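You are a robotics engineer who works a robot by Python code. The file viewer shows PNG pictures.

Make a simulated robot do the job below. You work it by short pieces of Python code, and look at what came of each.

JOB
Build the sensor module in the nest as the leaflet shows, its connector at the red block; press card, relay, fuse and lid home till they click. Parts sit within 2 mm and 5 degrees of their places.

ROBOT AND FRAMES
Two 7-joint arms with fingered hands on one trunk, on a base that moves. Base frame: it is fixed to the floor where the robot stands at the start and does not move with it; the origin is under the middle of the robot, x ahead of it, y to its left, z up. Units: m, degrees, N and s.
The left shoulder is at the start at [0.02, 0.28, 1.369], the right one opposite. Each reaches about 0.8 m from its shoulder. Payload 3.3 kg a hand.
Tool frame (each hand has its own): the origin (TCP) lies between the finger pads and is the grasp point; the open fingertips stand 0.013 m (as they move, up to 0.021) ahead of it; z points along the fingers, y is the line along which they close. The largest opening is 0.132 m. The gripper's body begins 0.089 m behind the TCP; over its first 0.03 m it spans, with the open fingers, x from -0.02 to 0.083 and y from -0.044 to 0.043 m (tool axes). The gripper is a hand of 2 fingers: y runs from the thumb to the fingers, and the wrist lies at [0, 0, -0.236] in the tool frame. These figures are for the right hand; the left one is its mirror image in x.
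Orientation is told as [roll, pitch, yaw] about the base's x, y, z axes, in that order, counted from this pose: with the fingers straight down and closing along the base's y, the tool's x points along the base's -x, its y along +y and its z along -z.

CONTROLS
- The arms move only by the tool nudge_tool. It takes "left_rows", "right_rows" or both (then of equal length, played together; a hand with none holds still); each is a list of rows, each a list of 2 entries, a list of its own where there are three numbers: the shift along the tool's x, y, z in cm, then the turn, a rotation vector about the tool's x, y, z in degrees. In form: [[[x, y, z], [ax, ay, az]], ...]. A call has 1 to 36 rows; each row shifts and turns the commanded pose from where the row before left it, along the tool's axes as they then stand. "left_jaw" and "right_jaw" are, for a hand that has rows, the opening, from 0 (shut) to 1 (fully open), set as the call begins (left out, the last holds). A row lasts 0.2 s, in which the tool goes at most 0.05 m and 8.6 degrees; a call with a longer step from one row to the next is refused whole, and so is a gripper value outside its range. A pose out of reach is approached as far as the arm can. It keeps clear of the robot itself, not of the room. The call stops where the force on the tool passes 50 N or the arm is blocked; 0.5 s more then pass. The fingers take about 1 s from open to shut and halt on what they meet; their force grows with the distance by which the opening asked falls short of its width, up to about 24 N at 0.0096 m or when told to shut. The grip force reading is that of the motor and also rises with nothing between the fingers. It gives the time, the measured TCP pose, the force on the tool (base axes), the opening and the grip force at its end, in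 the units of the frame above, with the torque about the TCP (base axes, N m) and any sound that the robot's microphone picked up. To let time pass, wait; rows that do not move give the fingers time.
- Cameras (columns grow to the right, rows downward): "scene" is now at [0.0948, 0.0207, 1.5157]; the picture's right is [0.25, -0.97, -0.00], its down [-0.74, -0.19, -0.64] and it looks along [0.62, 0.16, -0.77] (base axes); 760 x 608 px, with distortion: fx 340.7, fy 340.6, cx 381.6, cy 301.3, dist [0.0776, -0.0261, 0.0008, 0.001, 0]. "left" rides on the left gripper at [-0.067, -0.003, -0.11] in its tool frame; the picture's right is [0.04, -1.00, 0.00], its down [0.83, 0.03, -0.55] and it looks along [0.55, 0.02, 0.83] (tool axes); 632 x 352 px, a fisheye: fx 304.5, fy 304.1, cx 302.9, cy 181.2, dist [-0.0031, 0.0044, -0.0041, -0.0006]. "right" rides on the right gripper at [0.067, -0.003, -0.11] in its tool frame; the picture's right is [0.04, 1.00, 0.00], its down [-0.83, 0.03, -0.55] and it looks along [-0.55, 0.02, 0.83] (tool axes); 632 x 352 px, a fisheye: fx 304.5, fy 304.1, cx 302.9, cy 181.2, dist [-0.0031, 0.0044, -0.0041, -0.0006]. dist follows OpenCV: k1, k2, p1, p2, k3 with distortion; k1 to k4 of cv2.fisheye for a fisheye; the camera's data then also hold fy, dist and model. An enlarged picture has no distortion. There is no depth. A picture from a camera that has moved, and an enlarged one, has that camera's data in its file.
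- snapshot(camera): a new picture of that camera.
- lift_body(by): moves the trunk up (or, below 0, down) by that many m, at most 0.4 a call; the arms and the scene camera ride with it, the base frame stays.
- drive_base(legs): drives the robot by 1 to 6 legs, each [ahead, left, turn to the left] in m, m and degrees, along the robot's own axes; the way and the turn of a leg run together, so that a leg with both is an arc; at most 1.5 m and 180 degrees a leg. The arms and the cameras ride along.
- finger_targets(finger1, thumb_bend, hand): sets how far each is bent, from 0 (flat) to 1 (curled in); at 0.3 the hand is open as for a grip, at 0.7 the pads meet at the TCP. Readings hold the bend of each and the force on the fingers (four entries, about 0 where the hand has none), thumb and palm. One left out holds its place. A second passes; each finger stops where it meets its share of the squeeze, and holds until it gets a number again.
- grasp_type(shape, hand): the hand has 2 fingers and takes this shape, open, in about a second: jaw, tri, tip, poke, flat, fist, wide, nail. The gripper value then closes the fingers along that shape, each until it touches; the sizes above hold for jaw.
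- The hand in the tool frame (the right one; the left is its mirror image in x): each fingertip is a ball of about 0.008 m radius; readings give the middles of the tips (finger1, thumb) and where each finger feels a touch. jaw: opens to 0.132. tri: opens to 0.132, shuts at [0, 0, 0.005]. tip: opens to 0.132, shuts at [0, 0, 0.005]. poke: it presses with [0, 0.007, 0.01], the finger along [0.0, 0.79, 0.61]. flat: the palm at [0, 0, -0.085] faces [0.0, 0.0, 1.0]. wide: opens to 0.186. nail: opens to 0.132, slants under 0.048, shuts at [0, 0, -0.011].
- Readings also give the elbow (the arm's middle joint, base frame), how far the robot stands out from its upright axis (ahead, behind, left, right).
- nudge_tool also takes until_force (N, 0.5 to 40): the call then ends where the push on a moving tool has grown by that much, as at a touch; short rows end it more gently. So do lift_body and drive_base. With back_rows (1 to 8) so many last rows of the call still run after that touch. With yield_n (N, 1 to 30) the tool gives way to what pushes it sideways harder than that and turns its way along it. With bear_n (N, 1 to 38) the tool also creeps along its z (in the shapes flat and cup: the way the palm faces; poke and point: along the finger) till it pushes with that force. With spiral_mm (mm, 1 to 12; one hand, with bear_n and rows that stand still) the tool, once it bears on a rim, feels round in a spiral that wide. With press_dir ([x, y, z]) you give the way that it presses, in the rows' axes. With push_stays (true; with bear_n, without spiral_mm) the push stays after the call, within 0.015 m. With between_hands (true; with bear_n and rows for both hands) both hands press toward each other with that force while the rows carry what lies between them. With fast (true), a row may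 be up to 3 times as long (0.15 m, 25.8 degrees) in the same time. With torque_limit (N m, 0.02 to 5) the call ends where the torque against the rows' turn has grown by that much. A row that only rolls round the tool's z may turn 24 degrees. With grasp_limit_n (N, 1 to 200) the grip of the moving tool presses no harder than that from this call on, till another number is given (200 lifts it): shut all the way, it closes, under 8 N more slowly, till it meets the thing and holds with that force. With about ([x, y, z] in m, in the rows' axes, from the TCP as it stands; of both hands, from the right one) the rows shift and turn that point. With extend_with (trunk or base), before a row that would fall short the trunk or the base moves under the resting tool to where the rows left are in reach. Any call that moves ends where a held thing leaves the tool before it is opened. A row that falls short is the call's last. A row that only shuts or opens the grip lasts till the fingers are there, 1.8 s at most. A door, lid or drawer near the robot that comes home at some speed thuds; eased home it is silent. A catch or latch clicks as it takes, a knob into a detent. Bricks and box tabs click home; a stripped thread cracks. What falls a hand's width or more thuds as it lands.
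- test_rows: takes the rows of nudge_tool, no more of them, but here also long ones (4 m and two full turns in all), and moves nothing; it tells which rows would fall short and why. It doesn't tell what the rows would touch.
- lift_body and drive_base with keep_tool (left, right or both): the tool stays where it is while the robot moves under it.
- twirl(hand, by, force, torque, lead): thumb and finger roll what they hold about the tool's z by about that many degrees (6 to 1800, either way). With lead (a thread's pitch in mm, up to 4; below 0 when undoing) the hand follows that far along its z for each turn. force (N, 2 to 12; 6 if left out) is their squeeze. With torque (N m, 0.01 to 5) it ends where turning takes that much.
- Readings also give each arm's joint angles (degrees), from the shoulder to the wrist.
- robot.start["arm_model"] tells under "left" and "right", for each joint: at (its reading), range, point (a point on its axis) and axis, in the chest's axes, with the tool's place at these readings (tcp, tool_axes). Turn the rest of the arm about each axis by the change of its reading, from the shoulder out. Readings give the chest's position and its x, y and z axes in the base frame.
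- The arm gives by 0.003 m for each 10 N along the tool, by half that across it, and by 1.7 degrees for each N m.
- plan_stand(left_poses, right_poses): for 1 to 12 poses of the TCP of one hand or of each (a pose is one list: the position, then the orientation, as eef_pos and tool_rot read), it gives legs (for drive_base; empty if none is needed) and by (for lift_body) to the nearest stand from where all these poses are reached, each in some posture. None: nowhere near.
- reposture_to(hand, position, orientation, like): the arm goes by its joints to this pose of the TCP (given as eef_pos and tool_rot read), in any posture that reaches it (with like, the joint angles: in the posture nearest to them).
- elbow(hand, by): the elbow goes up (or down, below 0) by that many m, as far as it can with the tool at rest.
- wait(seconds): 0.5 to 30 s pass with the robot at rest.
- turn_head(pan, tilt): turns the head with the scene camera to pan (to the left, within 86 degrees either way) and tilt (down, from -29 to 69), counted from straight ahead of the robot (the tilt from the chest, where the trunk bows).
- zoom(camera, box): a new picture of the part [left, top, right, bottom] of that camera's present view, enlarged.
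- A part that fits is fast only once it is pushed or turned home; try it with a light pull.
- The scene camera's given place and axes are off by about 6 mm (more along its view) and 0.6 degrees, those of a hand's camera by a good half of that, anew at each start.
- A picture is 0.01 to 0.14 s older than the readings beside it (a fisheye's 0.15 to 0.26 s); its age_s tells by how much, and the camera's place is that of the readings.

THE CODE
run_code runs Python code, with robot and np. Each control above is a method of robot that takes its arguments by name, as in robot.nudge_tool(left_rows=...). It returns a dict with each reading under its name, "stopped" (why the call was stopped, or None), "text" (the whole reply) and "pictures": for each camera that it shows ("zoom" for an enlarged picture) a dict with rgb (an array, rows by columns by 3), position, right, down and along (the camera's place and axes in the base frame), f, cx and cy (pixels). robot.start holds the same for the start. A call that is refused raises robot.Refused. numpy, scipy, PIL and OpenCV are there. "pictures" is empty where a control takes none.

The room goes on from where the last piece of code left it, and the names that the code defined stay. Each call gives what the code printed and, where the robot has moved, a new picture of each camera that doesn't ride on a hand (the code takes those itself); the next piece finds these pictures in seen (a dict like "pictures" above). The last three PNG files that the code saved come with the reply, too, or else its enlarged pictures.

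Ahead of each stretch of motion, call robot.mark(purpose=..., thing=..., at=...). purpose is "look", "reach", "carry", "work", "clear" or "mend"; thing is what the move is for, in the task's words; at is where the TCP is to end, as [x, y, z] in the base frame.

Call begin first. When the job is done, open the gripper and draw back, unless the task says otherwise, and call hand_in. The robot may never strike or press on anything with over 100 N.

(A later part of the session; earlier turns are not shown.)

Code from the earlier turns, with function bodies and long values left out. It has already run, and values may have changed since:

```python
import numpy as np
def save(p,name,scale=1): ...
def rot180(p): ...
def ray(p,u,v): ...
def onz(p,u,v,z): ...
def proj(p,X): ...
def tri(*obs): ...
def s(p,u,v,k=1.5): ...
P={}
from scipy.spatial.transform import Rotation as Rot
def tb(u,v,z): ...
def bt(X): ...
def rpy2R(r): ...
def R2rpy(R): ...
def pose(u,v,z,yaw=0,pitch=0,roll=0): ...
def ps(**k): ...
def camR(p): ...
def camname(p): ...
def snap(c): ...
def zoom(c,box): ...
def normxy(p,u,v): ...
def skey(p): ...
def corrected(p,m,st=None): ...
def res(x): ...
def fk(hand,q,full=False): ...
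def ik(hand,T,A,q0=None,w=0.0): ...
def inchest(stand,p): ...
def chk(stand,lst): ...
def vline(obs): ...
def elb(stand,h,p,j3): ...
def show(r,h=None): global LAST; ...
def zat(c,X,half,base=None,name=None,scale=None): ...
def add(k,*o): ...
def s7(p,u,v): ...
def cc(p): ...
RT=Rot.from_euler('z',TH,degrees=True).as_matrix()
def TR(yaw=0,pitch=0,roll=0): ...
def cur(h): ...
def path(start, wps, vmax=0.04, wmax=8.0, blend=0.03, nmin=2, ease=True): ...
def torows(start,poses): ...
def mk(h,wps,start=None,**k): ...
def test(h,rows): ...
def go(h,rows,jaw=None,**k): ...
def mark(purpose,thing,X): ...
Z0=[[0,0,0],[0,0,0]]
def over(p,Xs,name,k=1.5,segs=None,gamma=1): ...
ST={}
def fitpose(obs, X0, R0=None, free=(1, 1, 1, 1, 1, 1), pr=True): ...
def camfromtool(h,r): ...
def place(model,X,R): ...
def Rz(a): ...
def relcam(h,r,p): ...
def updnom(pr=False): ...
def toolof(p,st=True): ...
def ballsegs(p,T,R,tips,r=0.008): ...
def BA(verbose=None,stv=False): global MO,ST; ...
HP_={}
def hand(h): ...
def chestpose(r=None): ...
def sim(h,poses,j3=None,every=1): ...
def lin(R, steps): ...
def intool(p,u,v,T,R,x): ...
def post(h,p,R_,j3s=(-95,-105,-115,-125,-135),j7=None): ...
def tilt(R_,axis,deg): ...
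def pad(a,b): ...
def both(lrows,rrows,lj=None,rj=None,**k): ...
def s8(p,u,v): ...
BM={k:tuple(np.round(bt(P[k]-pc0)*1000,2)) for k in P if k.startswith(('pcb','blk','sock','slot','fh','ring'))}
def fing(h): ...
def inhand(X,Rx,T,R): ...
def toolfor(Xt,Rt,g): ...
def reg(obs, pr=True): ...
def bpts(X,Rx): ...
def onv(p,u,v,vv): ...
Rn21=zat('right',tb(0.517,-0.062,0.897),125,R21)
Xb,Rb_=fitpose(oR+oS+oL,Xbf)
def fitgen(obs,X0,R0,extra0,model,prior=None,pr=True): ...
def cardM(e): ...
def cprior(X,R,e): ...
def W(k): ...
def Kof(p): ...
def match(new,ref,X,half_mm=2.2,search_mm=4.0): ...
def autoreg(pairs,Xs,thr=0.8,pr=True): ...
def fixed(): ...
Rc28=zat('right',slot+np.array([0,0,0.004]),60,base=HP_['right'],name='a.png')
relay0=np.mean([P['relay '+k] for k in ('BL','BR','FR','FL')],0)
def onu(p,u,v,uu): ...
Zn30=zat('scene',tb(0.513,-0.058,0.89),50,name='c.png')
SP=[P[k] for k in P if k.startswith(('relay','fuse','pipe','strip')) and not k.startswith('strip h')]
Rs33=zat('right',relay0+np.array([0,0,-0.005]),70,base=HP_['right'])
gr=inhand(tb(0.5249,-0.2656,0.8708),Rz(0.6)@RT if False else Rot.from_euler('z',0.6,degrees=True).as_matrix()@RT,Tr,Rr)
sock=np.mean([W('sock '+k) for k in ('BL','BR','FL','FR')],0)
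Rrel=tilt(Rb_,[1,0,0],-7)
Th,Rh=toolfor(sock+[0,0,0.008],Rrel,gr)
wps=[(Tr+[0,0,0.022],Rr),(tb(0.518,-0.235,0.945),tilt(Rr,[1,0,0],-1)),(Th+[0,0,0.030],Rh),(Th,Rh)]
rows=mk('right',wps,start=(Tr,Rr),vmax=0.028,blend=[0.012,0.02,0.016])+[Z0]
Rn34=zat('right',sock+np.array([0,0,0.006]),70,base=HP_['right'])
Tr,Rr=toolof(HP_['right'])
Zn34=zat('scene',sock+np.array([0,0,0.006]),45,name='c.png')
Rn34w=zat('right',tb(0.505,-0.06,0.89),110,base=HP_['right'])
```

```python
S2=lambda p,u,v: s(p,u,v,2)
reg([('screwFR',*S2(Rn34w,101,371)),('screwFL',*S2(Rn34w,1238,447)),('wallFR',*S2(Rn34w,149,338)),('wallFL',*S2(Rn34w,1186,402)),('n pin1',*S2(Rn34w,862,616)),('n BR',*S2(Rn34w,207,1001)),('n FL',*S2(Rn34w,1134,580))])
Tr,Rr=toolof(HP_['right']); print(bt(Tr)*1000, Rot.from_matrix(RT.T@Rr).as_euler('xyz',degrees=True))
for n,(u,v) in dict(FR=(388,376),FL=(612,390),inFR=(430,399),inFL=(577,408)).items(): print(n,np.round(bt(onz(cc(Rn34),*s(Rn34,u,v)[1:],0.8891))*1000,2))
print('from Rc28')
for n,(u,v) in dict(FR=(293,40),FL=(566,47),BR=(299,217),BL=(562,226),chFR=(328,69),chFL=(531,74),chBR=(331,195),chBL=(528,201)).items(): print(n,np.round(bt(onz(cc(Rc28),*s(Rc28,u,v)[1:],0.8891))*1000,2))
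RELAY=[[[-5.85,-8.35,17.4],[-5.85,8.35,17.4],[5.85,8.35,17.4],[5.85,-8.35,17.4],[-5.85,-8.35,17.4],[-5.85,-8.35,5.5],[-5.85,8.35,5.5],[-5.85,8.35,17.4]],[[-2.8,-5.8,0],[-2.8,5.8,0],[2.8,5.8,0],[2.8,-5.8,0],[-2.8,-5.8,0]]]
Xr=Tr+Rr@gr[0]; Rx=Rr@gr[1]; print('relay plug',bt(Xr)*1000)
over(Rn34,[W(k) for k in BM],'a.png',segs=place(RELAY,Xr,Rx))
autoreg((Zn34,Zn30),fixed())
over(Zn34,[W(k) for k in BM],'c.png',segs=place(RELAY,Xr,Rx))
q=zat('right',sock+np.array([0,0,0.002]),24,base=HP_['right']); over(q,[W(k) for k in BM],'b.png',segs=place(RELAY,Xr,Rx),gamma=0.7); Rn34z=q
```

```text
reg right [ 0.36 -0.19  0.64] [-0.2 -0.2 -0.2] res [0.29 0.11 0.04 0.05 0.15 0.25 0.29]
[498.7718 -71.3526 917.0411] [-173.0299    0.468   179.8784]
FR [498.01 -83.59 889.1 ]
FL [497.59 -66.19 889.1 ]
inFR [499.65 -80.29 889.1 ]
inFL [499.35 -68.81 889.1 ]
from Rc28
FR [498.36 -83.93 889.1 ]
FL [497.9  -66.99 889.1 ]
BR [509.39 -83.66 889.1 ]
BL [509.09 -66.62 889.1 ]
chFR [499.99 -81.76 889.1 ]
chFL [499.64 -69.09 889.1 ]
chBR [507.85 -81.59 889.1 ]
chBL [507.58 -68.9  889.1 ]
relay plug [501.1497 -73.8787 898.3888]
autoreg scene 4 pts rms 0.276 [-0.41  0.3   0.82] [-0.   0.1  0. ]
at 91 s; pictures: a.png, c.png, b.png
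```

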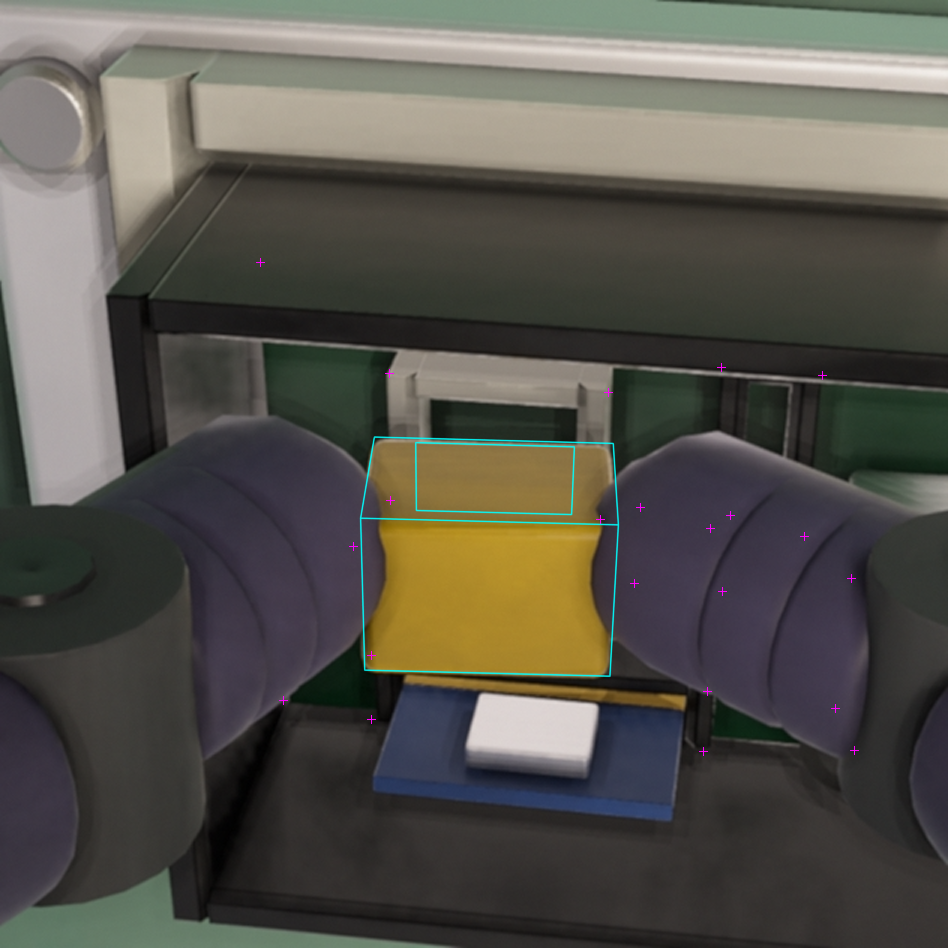

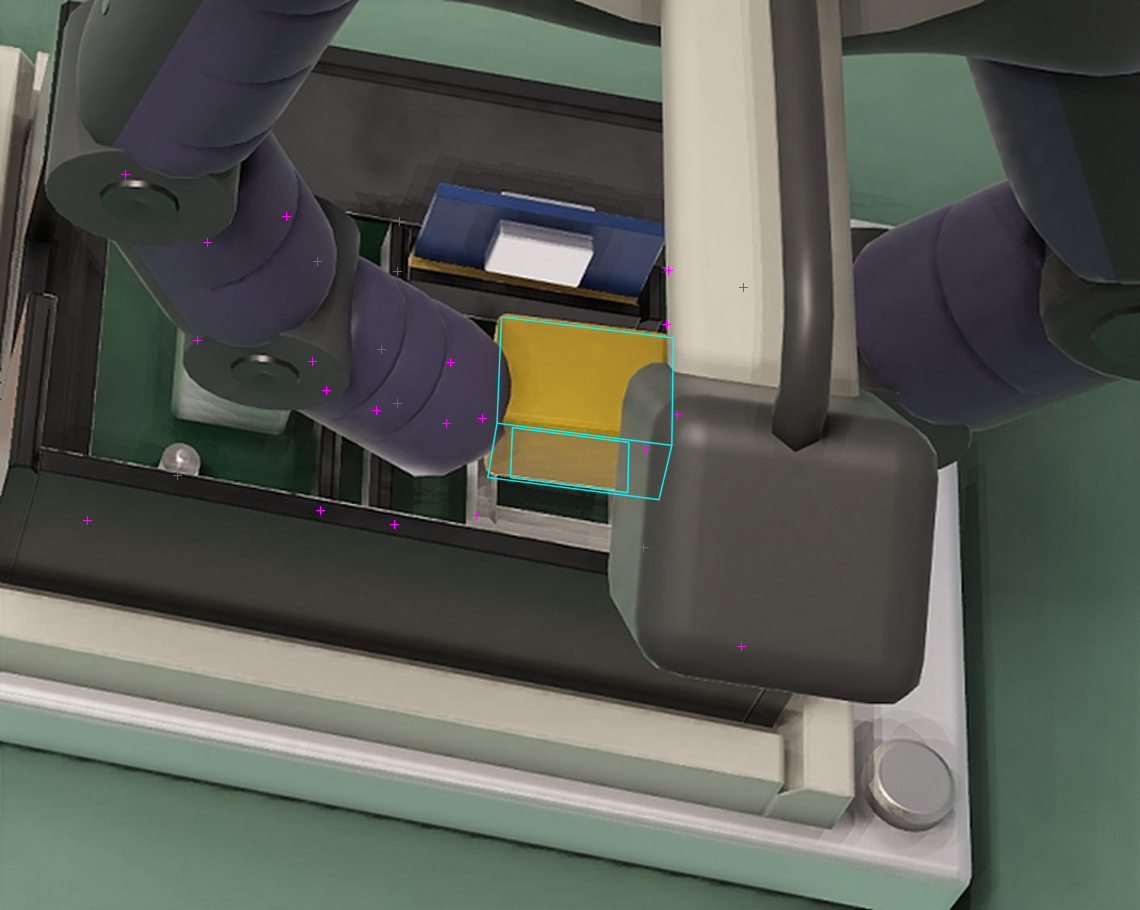

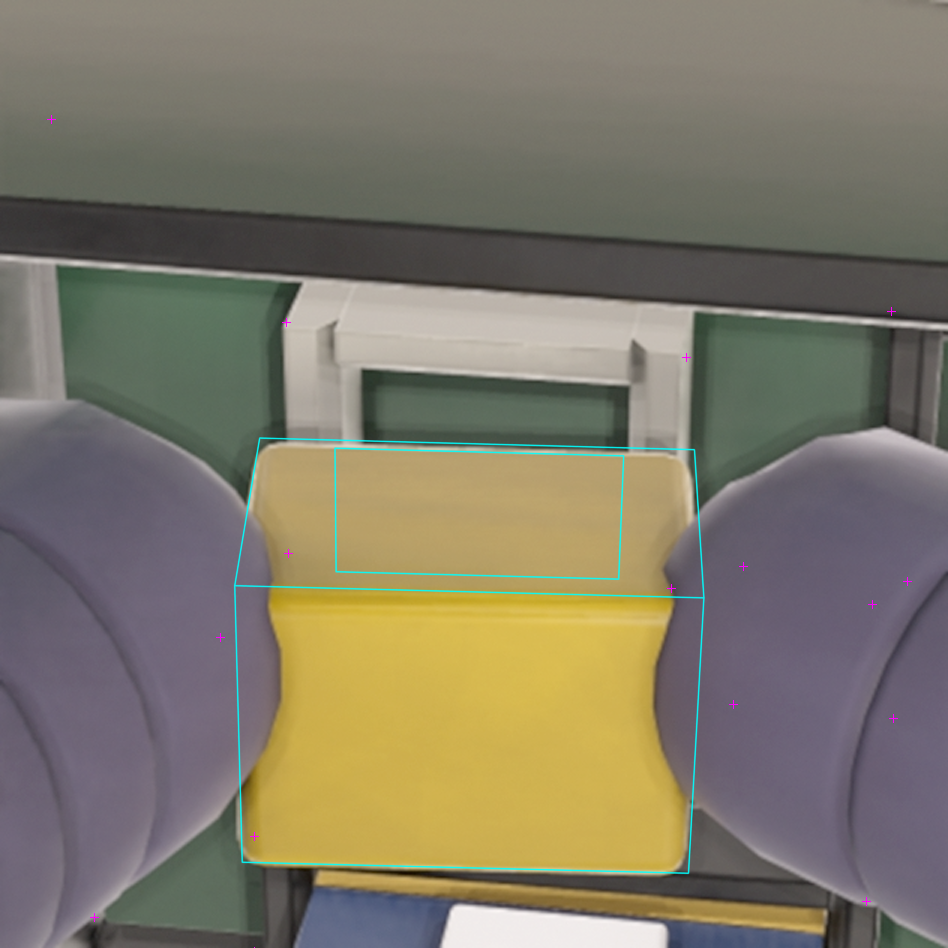

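```python
sock=tb(0.50345,-0.07495,0.8891)
Rsock=Rot.from_euler('z',1.3,degrees=True).as_matrix()@RT
Rrel=tilt(Rsock,[1,0,0],-7)
print(Rot.from_matrix(RT.T@Rx).as_euler('xyz',degrees=True))
Th,Rh=toolfor(sock+[0,0,0.0022],Rrel,gr); print(bt(Th)*1000)
rows=mk('right',[(Th+[0,0,0.003],Rh),(Th,Rh)],start=(Tr,Rr),vmax=0.005,blend=0.002)+[Z0]
r=go('right',rows); fing('right')
Tr,Rr=hand('right')
Rn35w=zat('right',tb(0.505,-0.06,0.89),110,base=HP_['right'])
NF=[P[k] for k in P if k.startswith(('screw','wall','n '))]
autoreg((Rn35w,Rn34w),NF+[W('sock FL'),W('sock FR')]); Tr,Rr=toolof(HP_['right']); print(bt(Tr)*1000, Rot.from_matrix(RT.T@Rr).as_euler('xyz',degrees=True))
Xr=Tr+Rr@gr[0]; Rx=Rr@gr[1]; print('relay plug',bt(Xr)*1000,Rot.from_matrix(RT.T@Rx).as_euler('xyz',degrees=True))
q=zat('right',sock+np.array([0,0,0.002]),30,base=HP_['right']); over(q,[W(k) for k in BM],'b.png',segs=place(RELAY,Xr,Rx),gamma=0.7); Rn35z=q
Ln35=zat('left',sock+np.array([0,0,0.006]),25,name='a.png')
```

```text
[-6.9832 -0.5336  0.3774]
[501.2574 -72.4521 909.9788]
t 92.7 stopped: None
  right tab [ 0.5024 -0.0731  0.9093] rot [-7.3   0.    0.65] F [0.8, 0.8, 0.6] M [0.0, 0.0, 0.0] w 0.0145 gf 6.0
    q [120.1, -10.0, -111.6, 97.1, -68.0, 25.7, 101.0] elbow [ 0.4457 -0.2274  1.2845] tips [[-0.0007, 0.0148, 0.0054], [0.0001, -0.0149, 0.0034]]
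   ["right joints allow a turn about the tool's z of: [70.0, -80.0]", 'stops so far: 1']
   chest [ 0.1887 -0.0042  1.1642]
   fingers [5.2, 0.0, 0.0, 0.1, 5.6, 0.0] touch [[0.0003, 0.0085, 0.005], [0.0006, -0.0101, 0.0058]] meanF None
autoreg right 9 pts rms 0.125 [0.53 0.36 0.78] [-0.3 -0.1  0.5]
[501.5524 -72.0201 910.6021] [-172.6014   -0.1765 -179.405 ]
relay plug [503.7533 -74.6581 891.9435] [-7.4061  0.1146  1.0944]
at 93 s; pictures: scene, b.png, a.png
```

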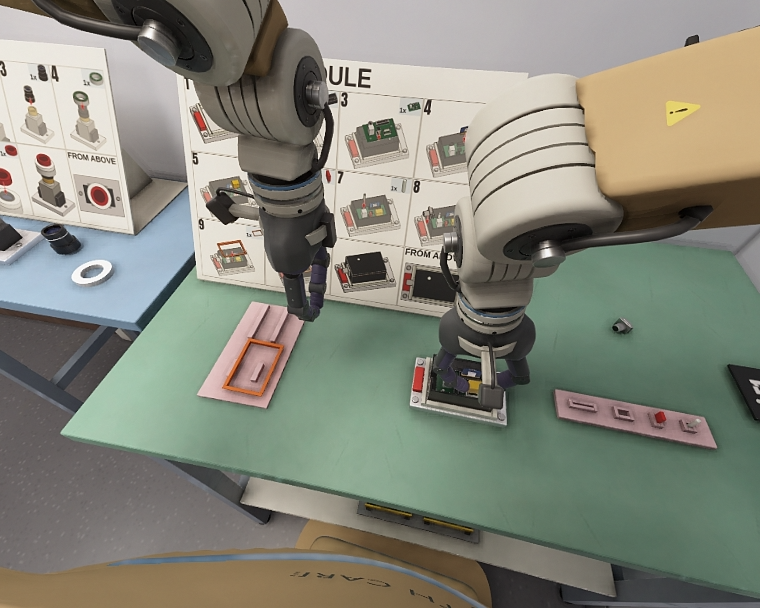

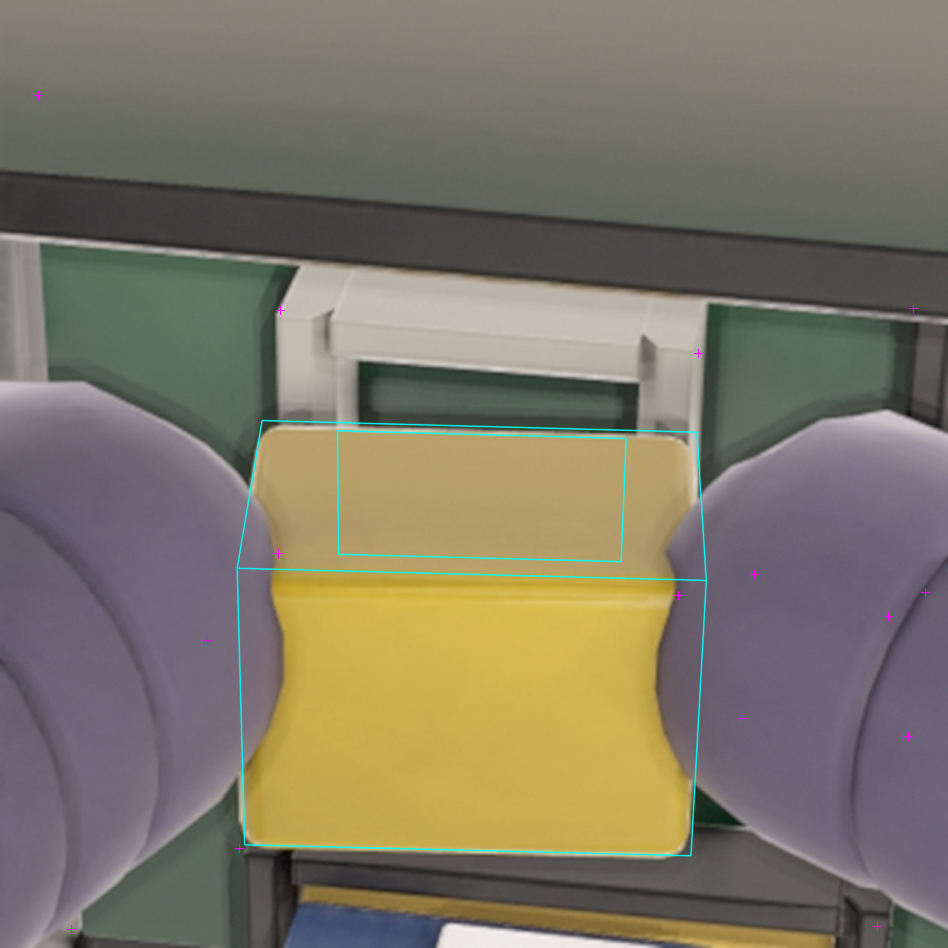

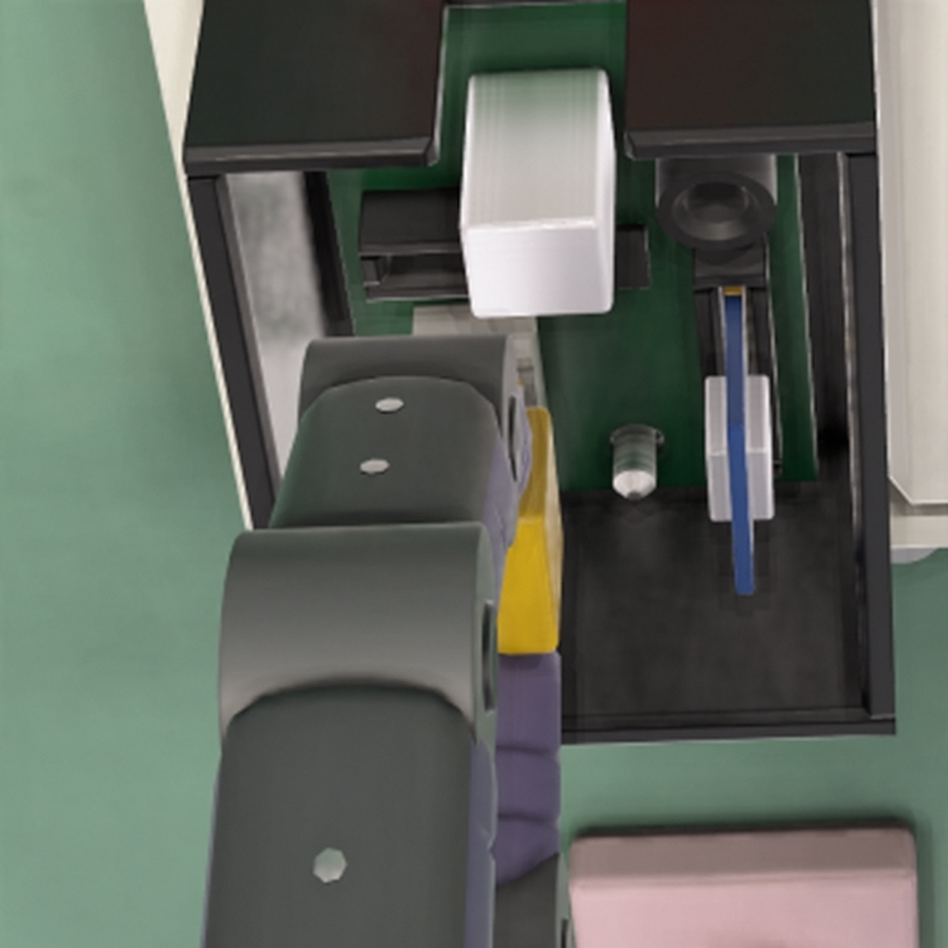

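```python
r=go('right',lin(Rr,[[-0.35,-0.35,-1.2],[-0.05,-0.05,-1.4],[0,0,-1.4],[0,0,-1.2]])+[Z0],until_force=3); fing('right')
def look_nest(name,ref,X,half=30,model=None,g=None):
    global Tr,Rr,Xr,Rx
    hand('right')
    w=zat('right',tb(0.505,-0.06,0.89),110,base=HP_['right'])
    autoreg((w,ref),NF+[W('sock FL'),W('sock FR')]); Tr,Rr=toolof(HP_['right']); print('tool',bt(Tr)*1000, Rot.from_matrix(RT.T@Rr).as_euler('xyz',degrees=True))
    segs=[]
    if g is not None:
        Xr=Tr+Rr@g[0]; Rx=Rr@g[1]; print('part',bt(Xr)*1000,Rot.from_matrix(RT.T@Rx).as_euler('xyz',degrees=True)); segs=place(model,Xr,Rx)
    q=zat('right',X,half,base=HP_['right']); over(q,[W(k) for k in BM],name,segs=segs,gamma=0.7); return w,q
Rn36w,Rn36z=look_nest('b.png',Rn35w,sock+np.array([0,0,0.002]),model=RELAY,g=gr)
Ln36=zat('left',sock+np.array([0,0,0.006]),25,name='a.png')
```

```text
t 94.2 stopped: stopped in row 5 (right hand): the force on the tool changed by as much as was asked; the commanded pose now lies on the row's line, as far along as the tool got
  right tab [ 0.5007 -0.0737  0.9055] rot [-7.3   0.    0.65] F [-0.6, 1.1, -1.0] M [0.03, 0.0, 0.03] w 0.0143 gf 6.1
    q [119.7, -9.9, -111.8, 97.3, -68.0, 25.2, 101.1] elbow [ 0.4458 -0.2255  1.2845] tips [[-0.0007, 0.0148, 0.0054], [0.0003, -0.0135, 0.0036]]
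   ["right joints allow a turn about the tool's z of: [70.0, -80.0]", 'stops so far: 1', "stopped in row 5 (right hand): the force on the tool changed by as much as was asked; the commanded pose now lies on the row's line, as far along as the tool got"]
   chest [ 0.1886 -0.0039  1.1642]
   fingers [6.2, 0.0, 0.0, 0.0, 7.5, 0.1] touch [[-0.0009, 0.0089, 0.0053], [-0.0006, -0.0112, 0.0044]] meanF None
autoreg right 5 pts rms 0.116 [-0.24  0.65  3.5 ] [-0.1 -0.7  1. ]
tool [501.1948 -72.3092 910.8195] [-172.5796   -0.012  -179.3703]
part [503.4509 -74.9524 892.1683] [-7.4293 -0.0497  1.1291]
at 94 s; pictures: scene, b.png, a.png
```

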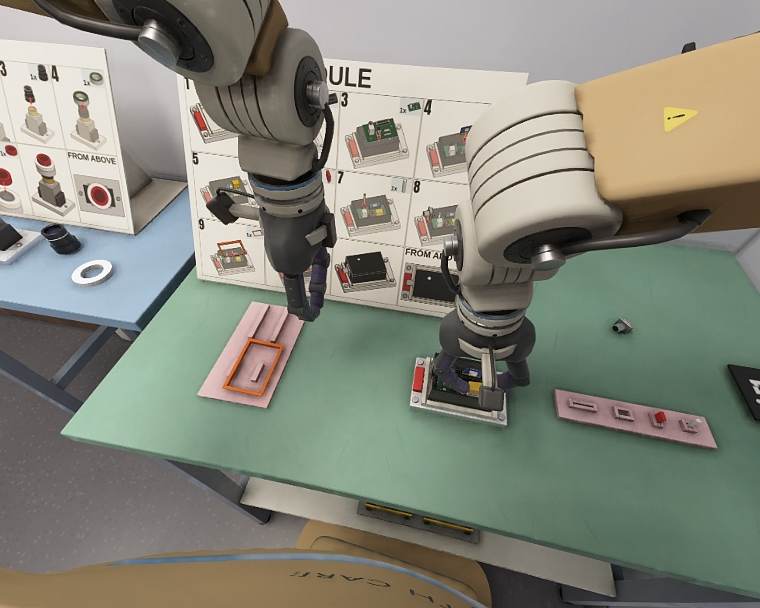

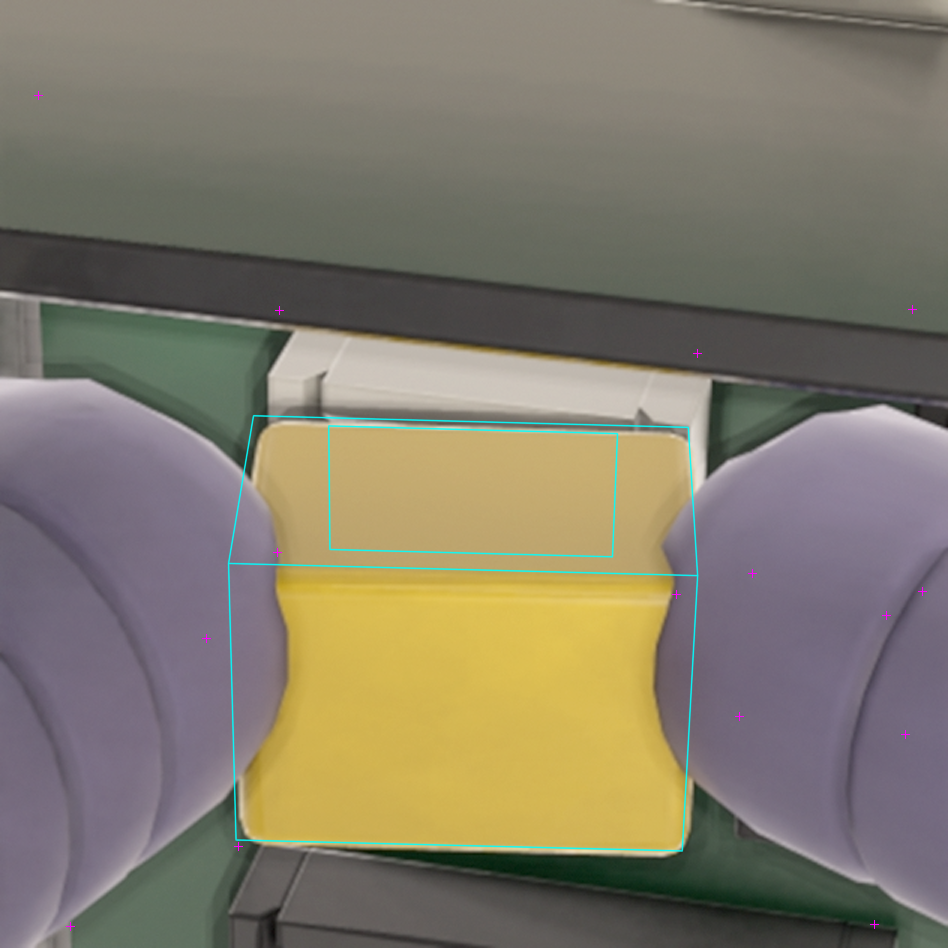

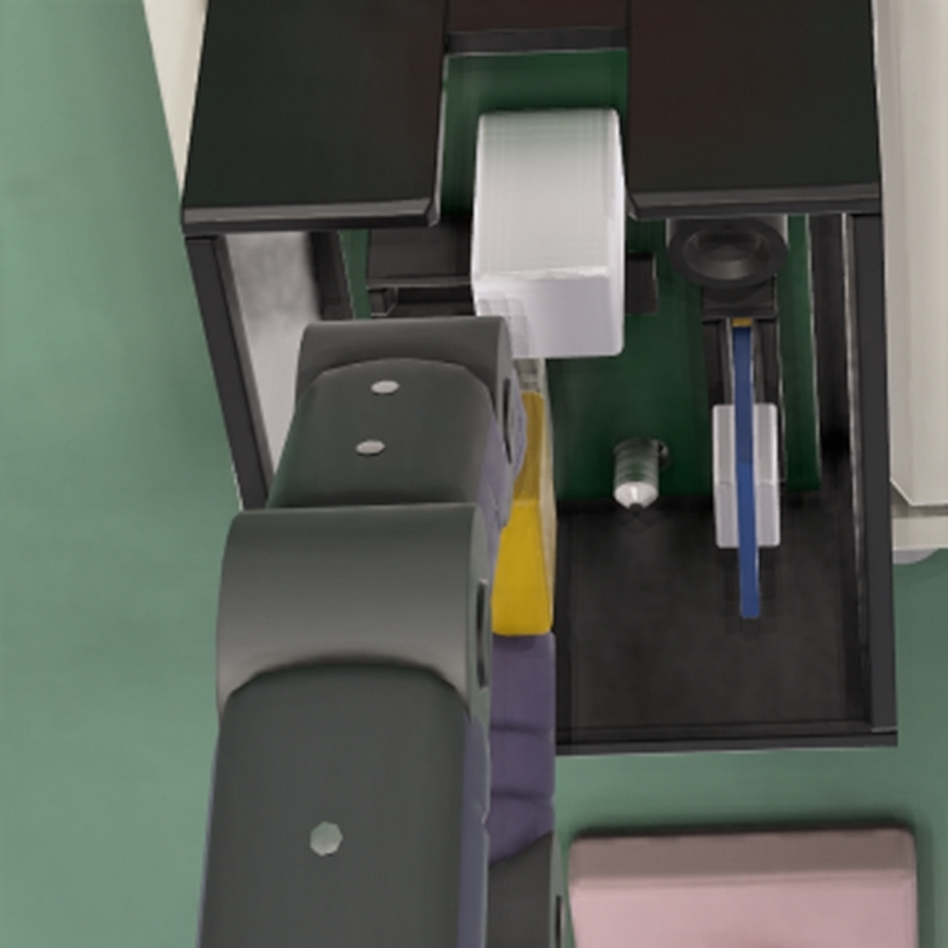

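```python
ST.pop(skey(Rn36w),None)
over(Rn36w,[W(k) for k in BM]+NF,'a.png',k=2)
Zn36=zat('scene',tb(0.513,-0.058,0.89),55)
over(Zn36,[W(k) for k in BM]+NF,'b.png',k=1.5)
Ln36w=zat('left',tb(0.513,-0.058,0.89),60)
over(Ln36w,NF,'c.png',k=1.5)
```

```text
at 94 s; pictures: a.png, b.png, c.png
```

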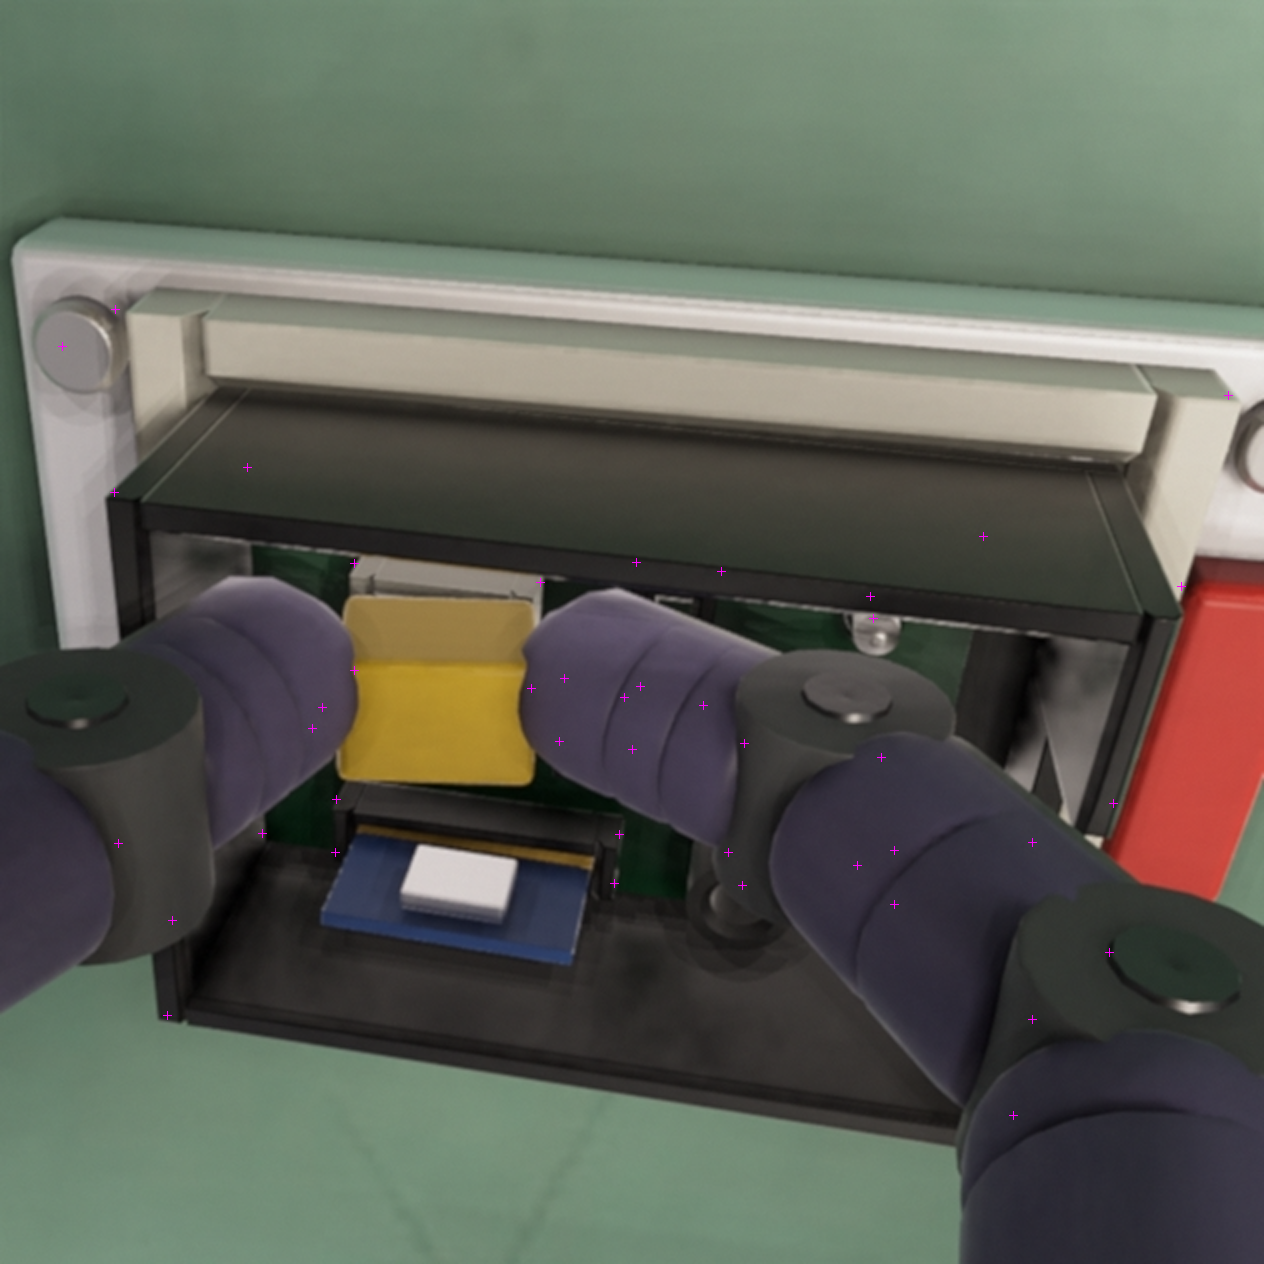

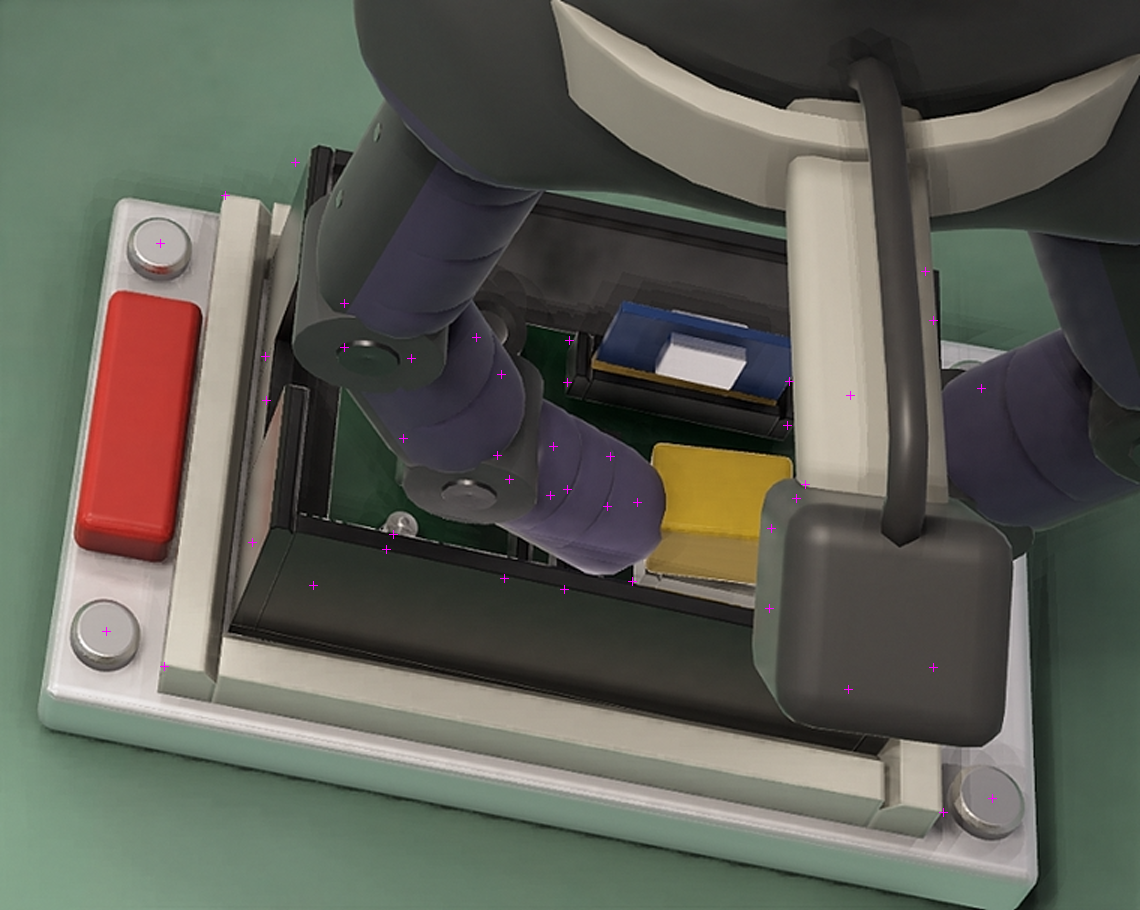

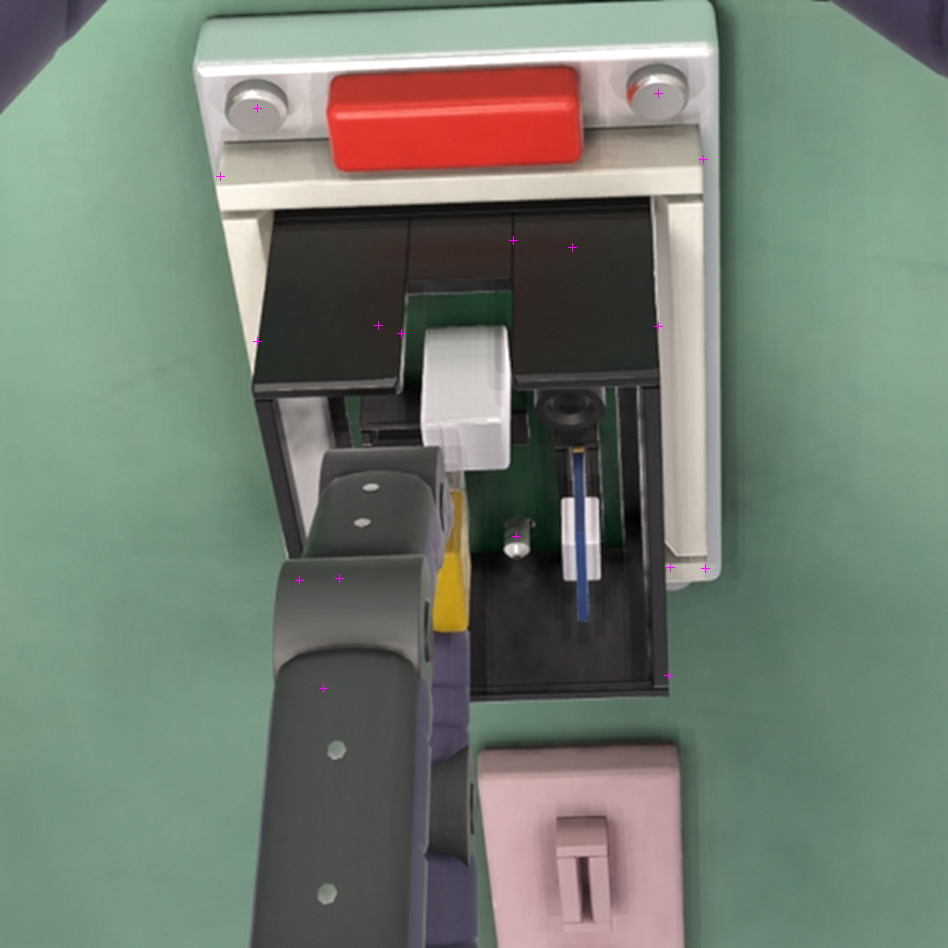

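```python
Rn36L=zat('right',tb(0.484,-0.002,0.877),30,base=HP_['right'],name='a.png')
reg([('screwFR',*S2(Rn36w,75,345)),('wallFR',*S2(Rn36w,128,312)),('wallFL',*S2(Rn36w,1239,401))])
Tr,Rr=toolof(HP_['right']); print('tool',bt(Tr)*1000, Rot.from_matrix(RT.T@Rr).as_euler('xyz',degrees=True))
Xr=Tr+Rr@gr[0]; Rx=Rr@gr[1]; print('part',bt(Xr)*1000,Rot.from_matrix(RT.T@Rx).as_euler('xyz',degrees=True))
# housing pose
hc=np.mean([P['n '+k] for k in ('FR','FL','BR','BL')],0)
mm=lambda k:RT.T@(P[k]-hc)*1000
reg([('screwFL',*s(Ln36w,257,107)),('screwBL',*s(Ln36w,658,92)),('wallFL',*s(Ln36w,219,178)),('wallBL',*s(Ln36w,703,160)),('wallBR',*s(Ln36w,706,570))])
obs=[(mm('n FR'),*S2(Rn36w,107,497)),(mm('n FL'),*S2(Rn36w,1181,617)),(mm('n BR'),*S2(Rn36w,158,1019)),(mm('n FL'),*s(Ln36w,252,384)),(mm('n BL'),*s(Ln36w,659,373)),(mm('n BR'),*s(Ln36w,669,695)),(mm('n pin1'),*S2(Rn36w,876,637))]
Xh2,Rh2=fitpose(obs,hc)
s2=Xh2+Rh2@RT.T@(sock-hc); print('socket now',bt(s2)*1000)
over(Rn36z,[Xh2+Rh2@RT.T@(W(k)-hc) for k in BM],'b.png',segs=place(RELAY,Xr,Rx),gamma=0.7)
q=zat('right',tb(0.501,-0.096,0.906),45,base=HP_['right']); over(q,[],'c.png',segs=ballsegs(q,Tr,Rr,LAST['right_fingertips']),gamma=0.6)
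```

```text
reg right [-0.24 -1.03  0.27] [-0.7 -0.4  1.2] res [0.26 0.07 0.2 ]
tool [501.1428 -74.0214 907.5565] [-172.5535   -0.0427 -179.3604]
part [503.3895 -76.6727 888.9054] [-7.4552 -0.0188  1.1391]
reg left [-0.01 -0.46 -0.37] [ 0.4  0.1 -0.1] res [0.27 0.19 0.27 0.12 0.07]
pose tab [512.6 -60.2 909.1] rpy [ 3.22 -0.77  0.07] res [0.48 0.26 0.35 0.08 0.07 0.38 0.42]
socket now [503.5524 -75.9768 891.4039]
at 94 s; pictures: a.png, b.png, c.png
```

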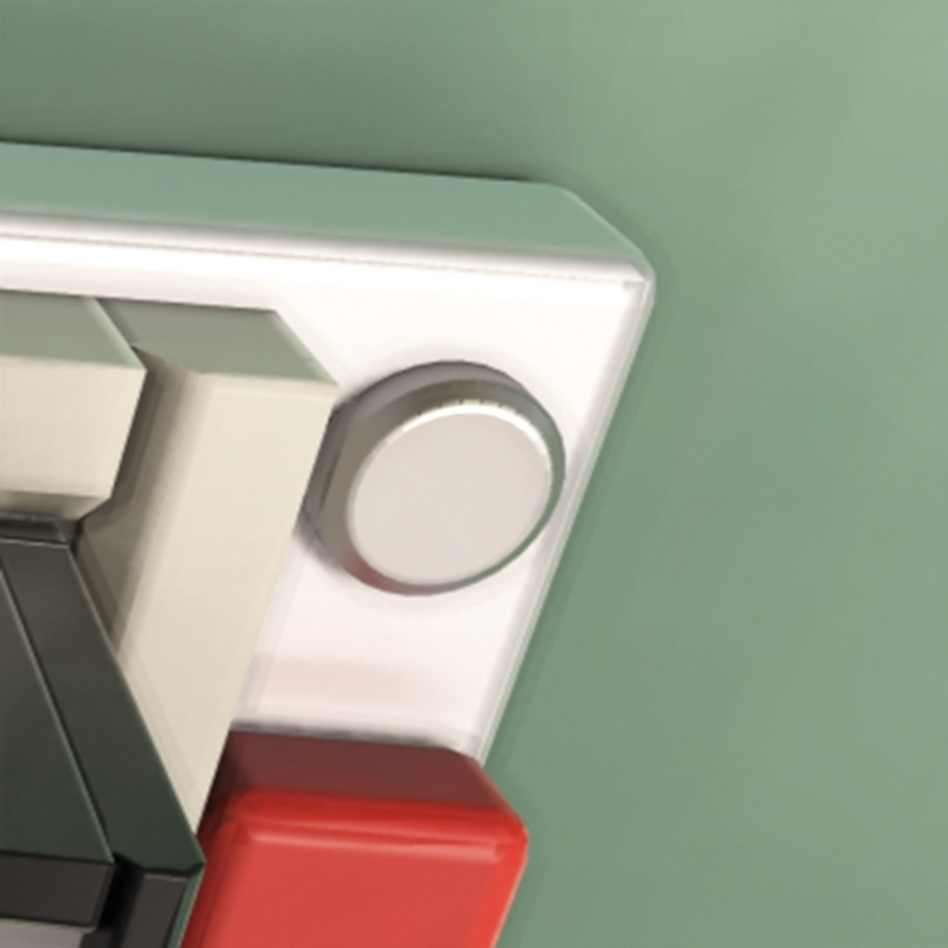

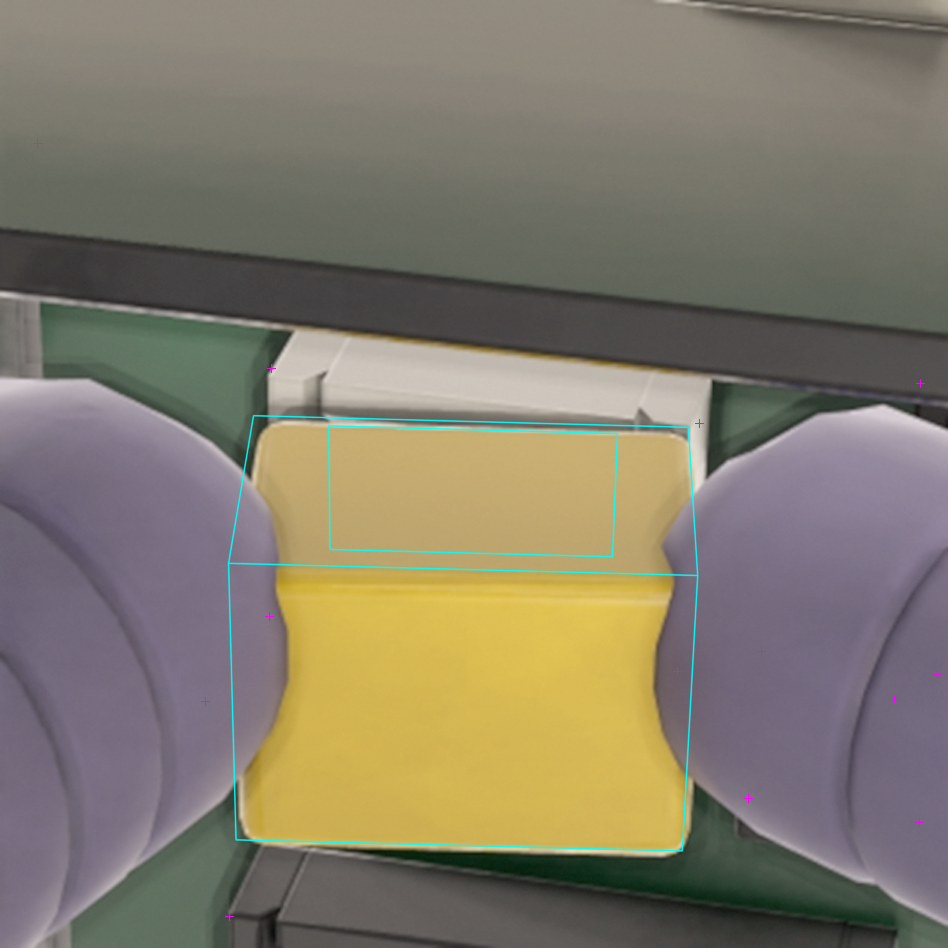

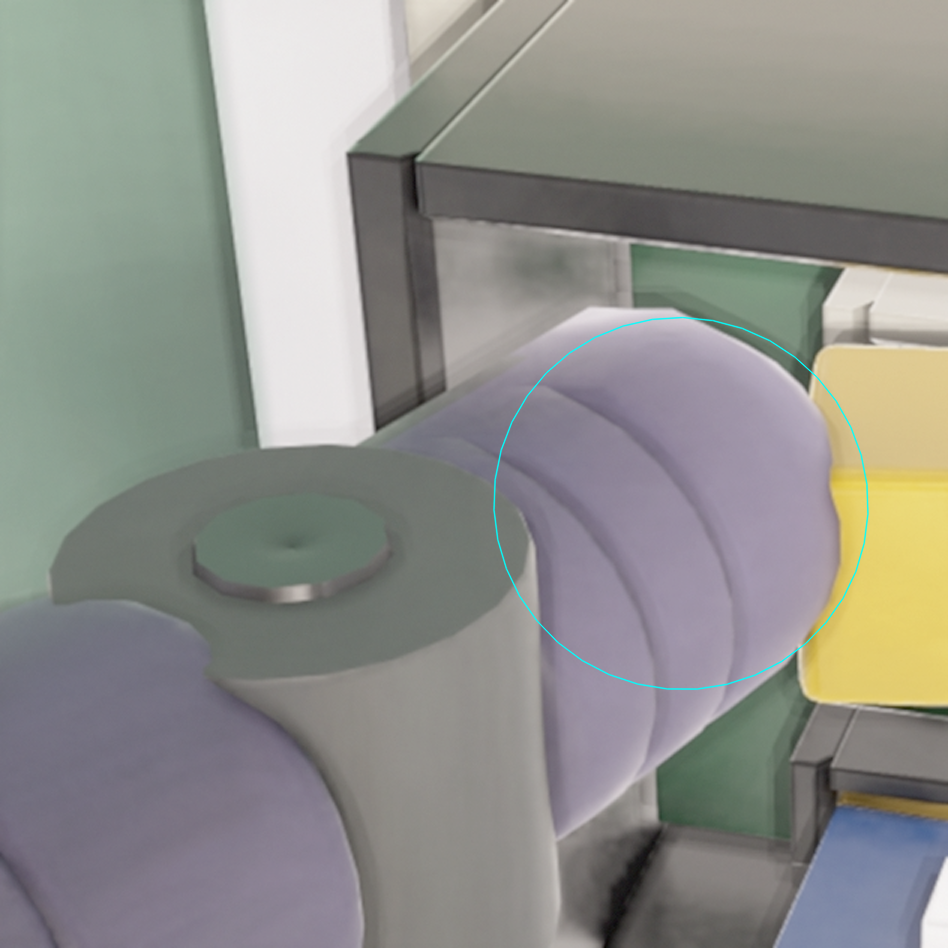

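```python
mark('clear','relay',Tr+[0,0,0.018])
r=go('right',[Z0,Z0],jaw=0.155); fing('right')
hand('right')
Rn37w=zat('right',tb(0.505,-0.06,0.89),115,base=HP_['right']); over(Rn37w,[],'a.png',k=2,gamma=0.8)
Ln37=zat('left',tb(0.513,-0.058,0.89),50,name='b.png')
Zn37=zat('scene',tb(0.513,-0.058,0.89),45,name='c.png')
```

```text
t 95.5 stopped: None
  right tab [ 0.5007 -0.0737  0.9057] rot [-7.3   0.    0.65] F [-1.4, 1.4, 1.2] M [0.04, -0.01, 0.04] w 0.0215 gf 0.0
    q [119.7, -9.8, -111.8, 97.3, -68.0, 25.2, 101.1] elbow [ 0.4458 -0.2255  1.2845] tips [[0.0011, 0.0168, 0.0041], [0.0001, -0.0155, 0.0041]]
   ["right joints allow a turn about the tool's z of: [70.0, -80.0]", 'stops so far: 1']
   chest [ 0.1885 -0.0039  1.1642]
   fingers [0.6, 0.1, 0.0, 0.0, 3.3, 0.0] touch [[-0.0053, 0.0217, 0.0068], [0.0001, -0.0213, 0.0053]] meanF [-1.17, 1.76, 0.96]
at 96 s; pictures: scene, a.png, b.png, c.png
```

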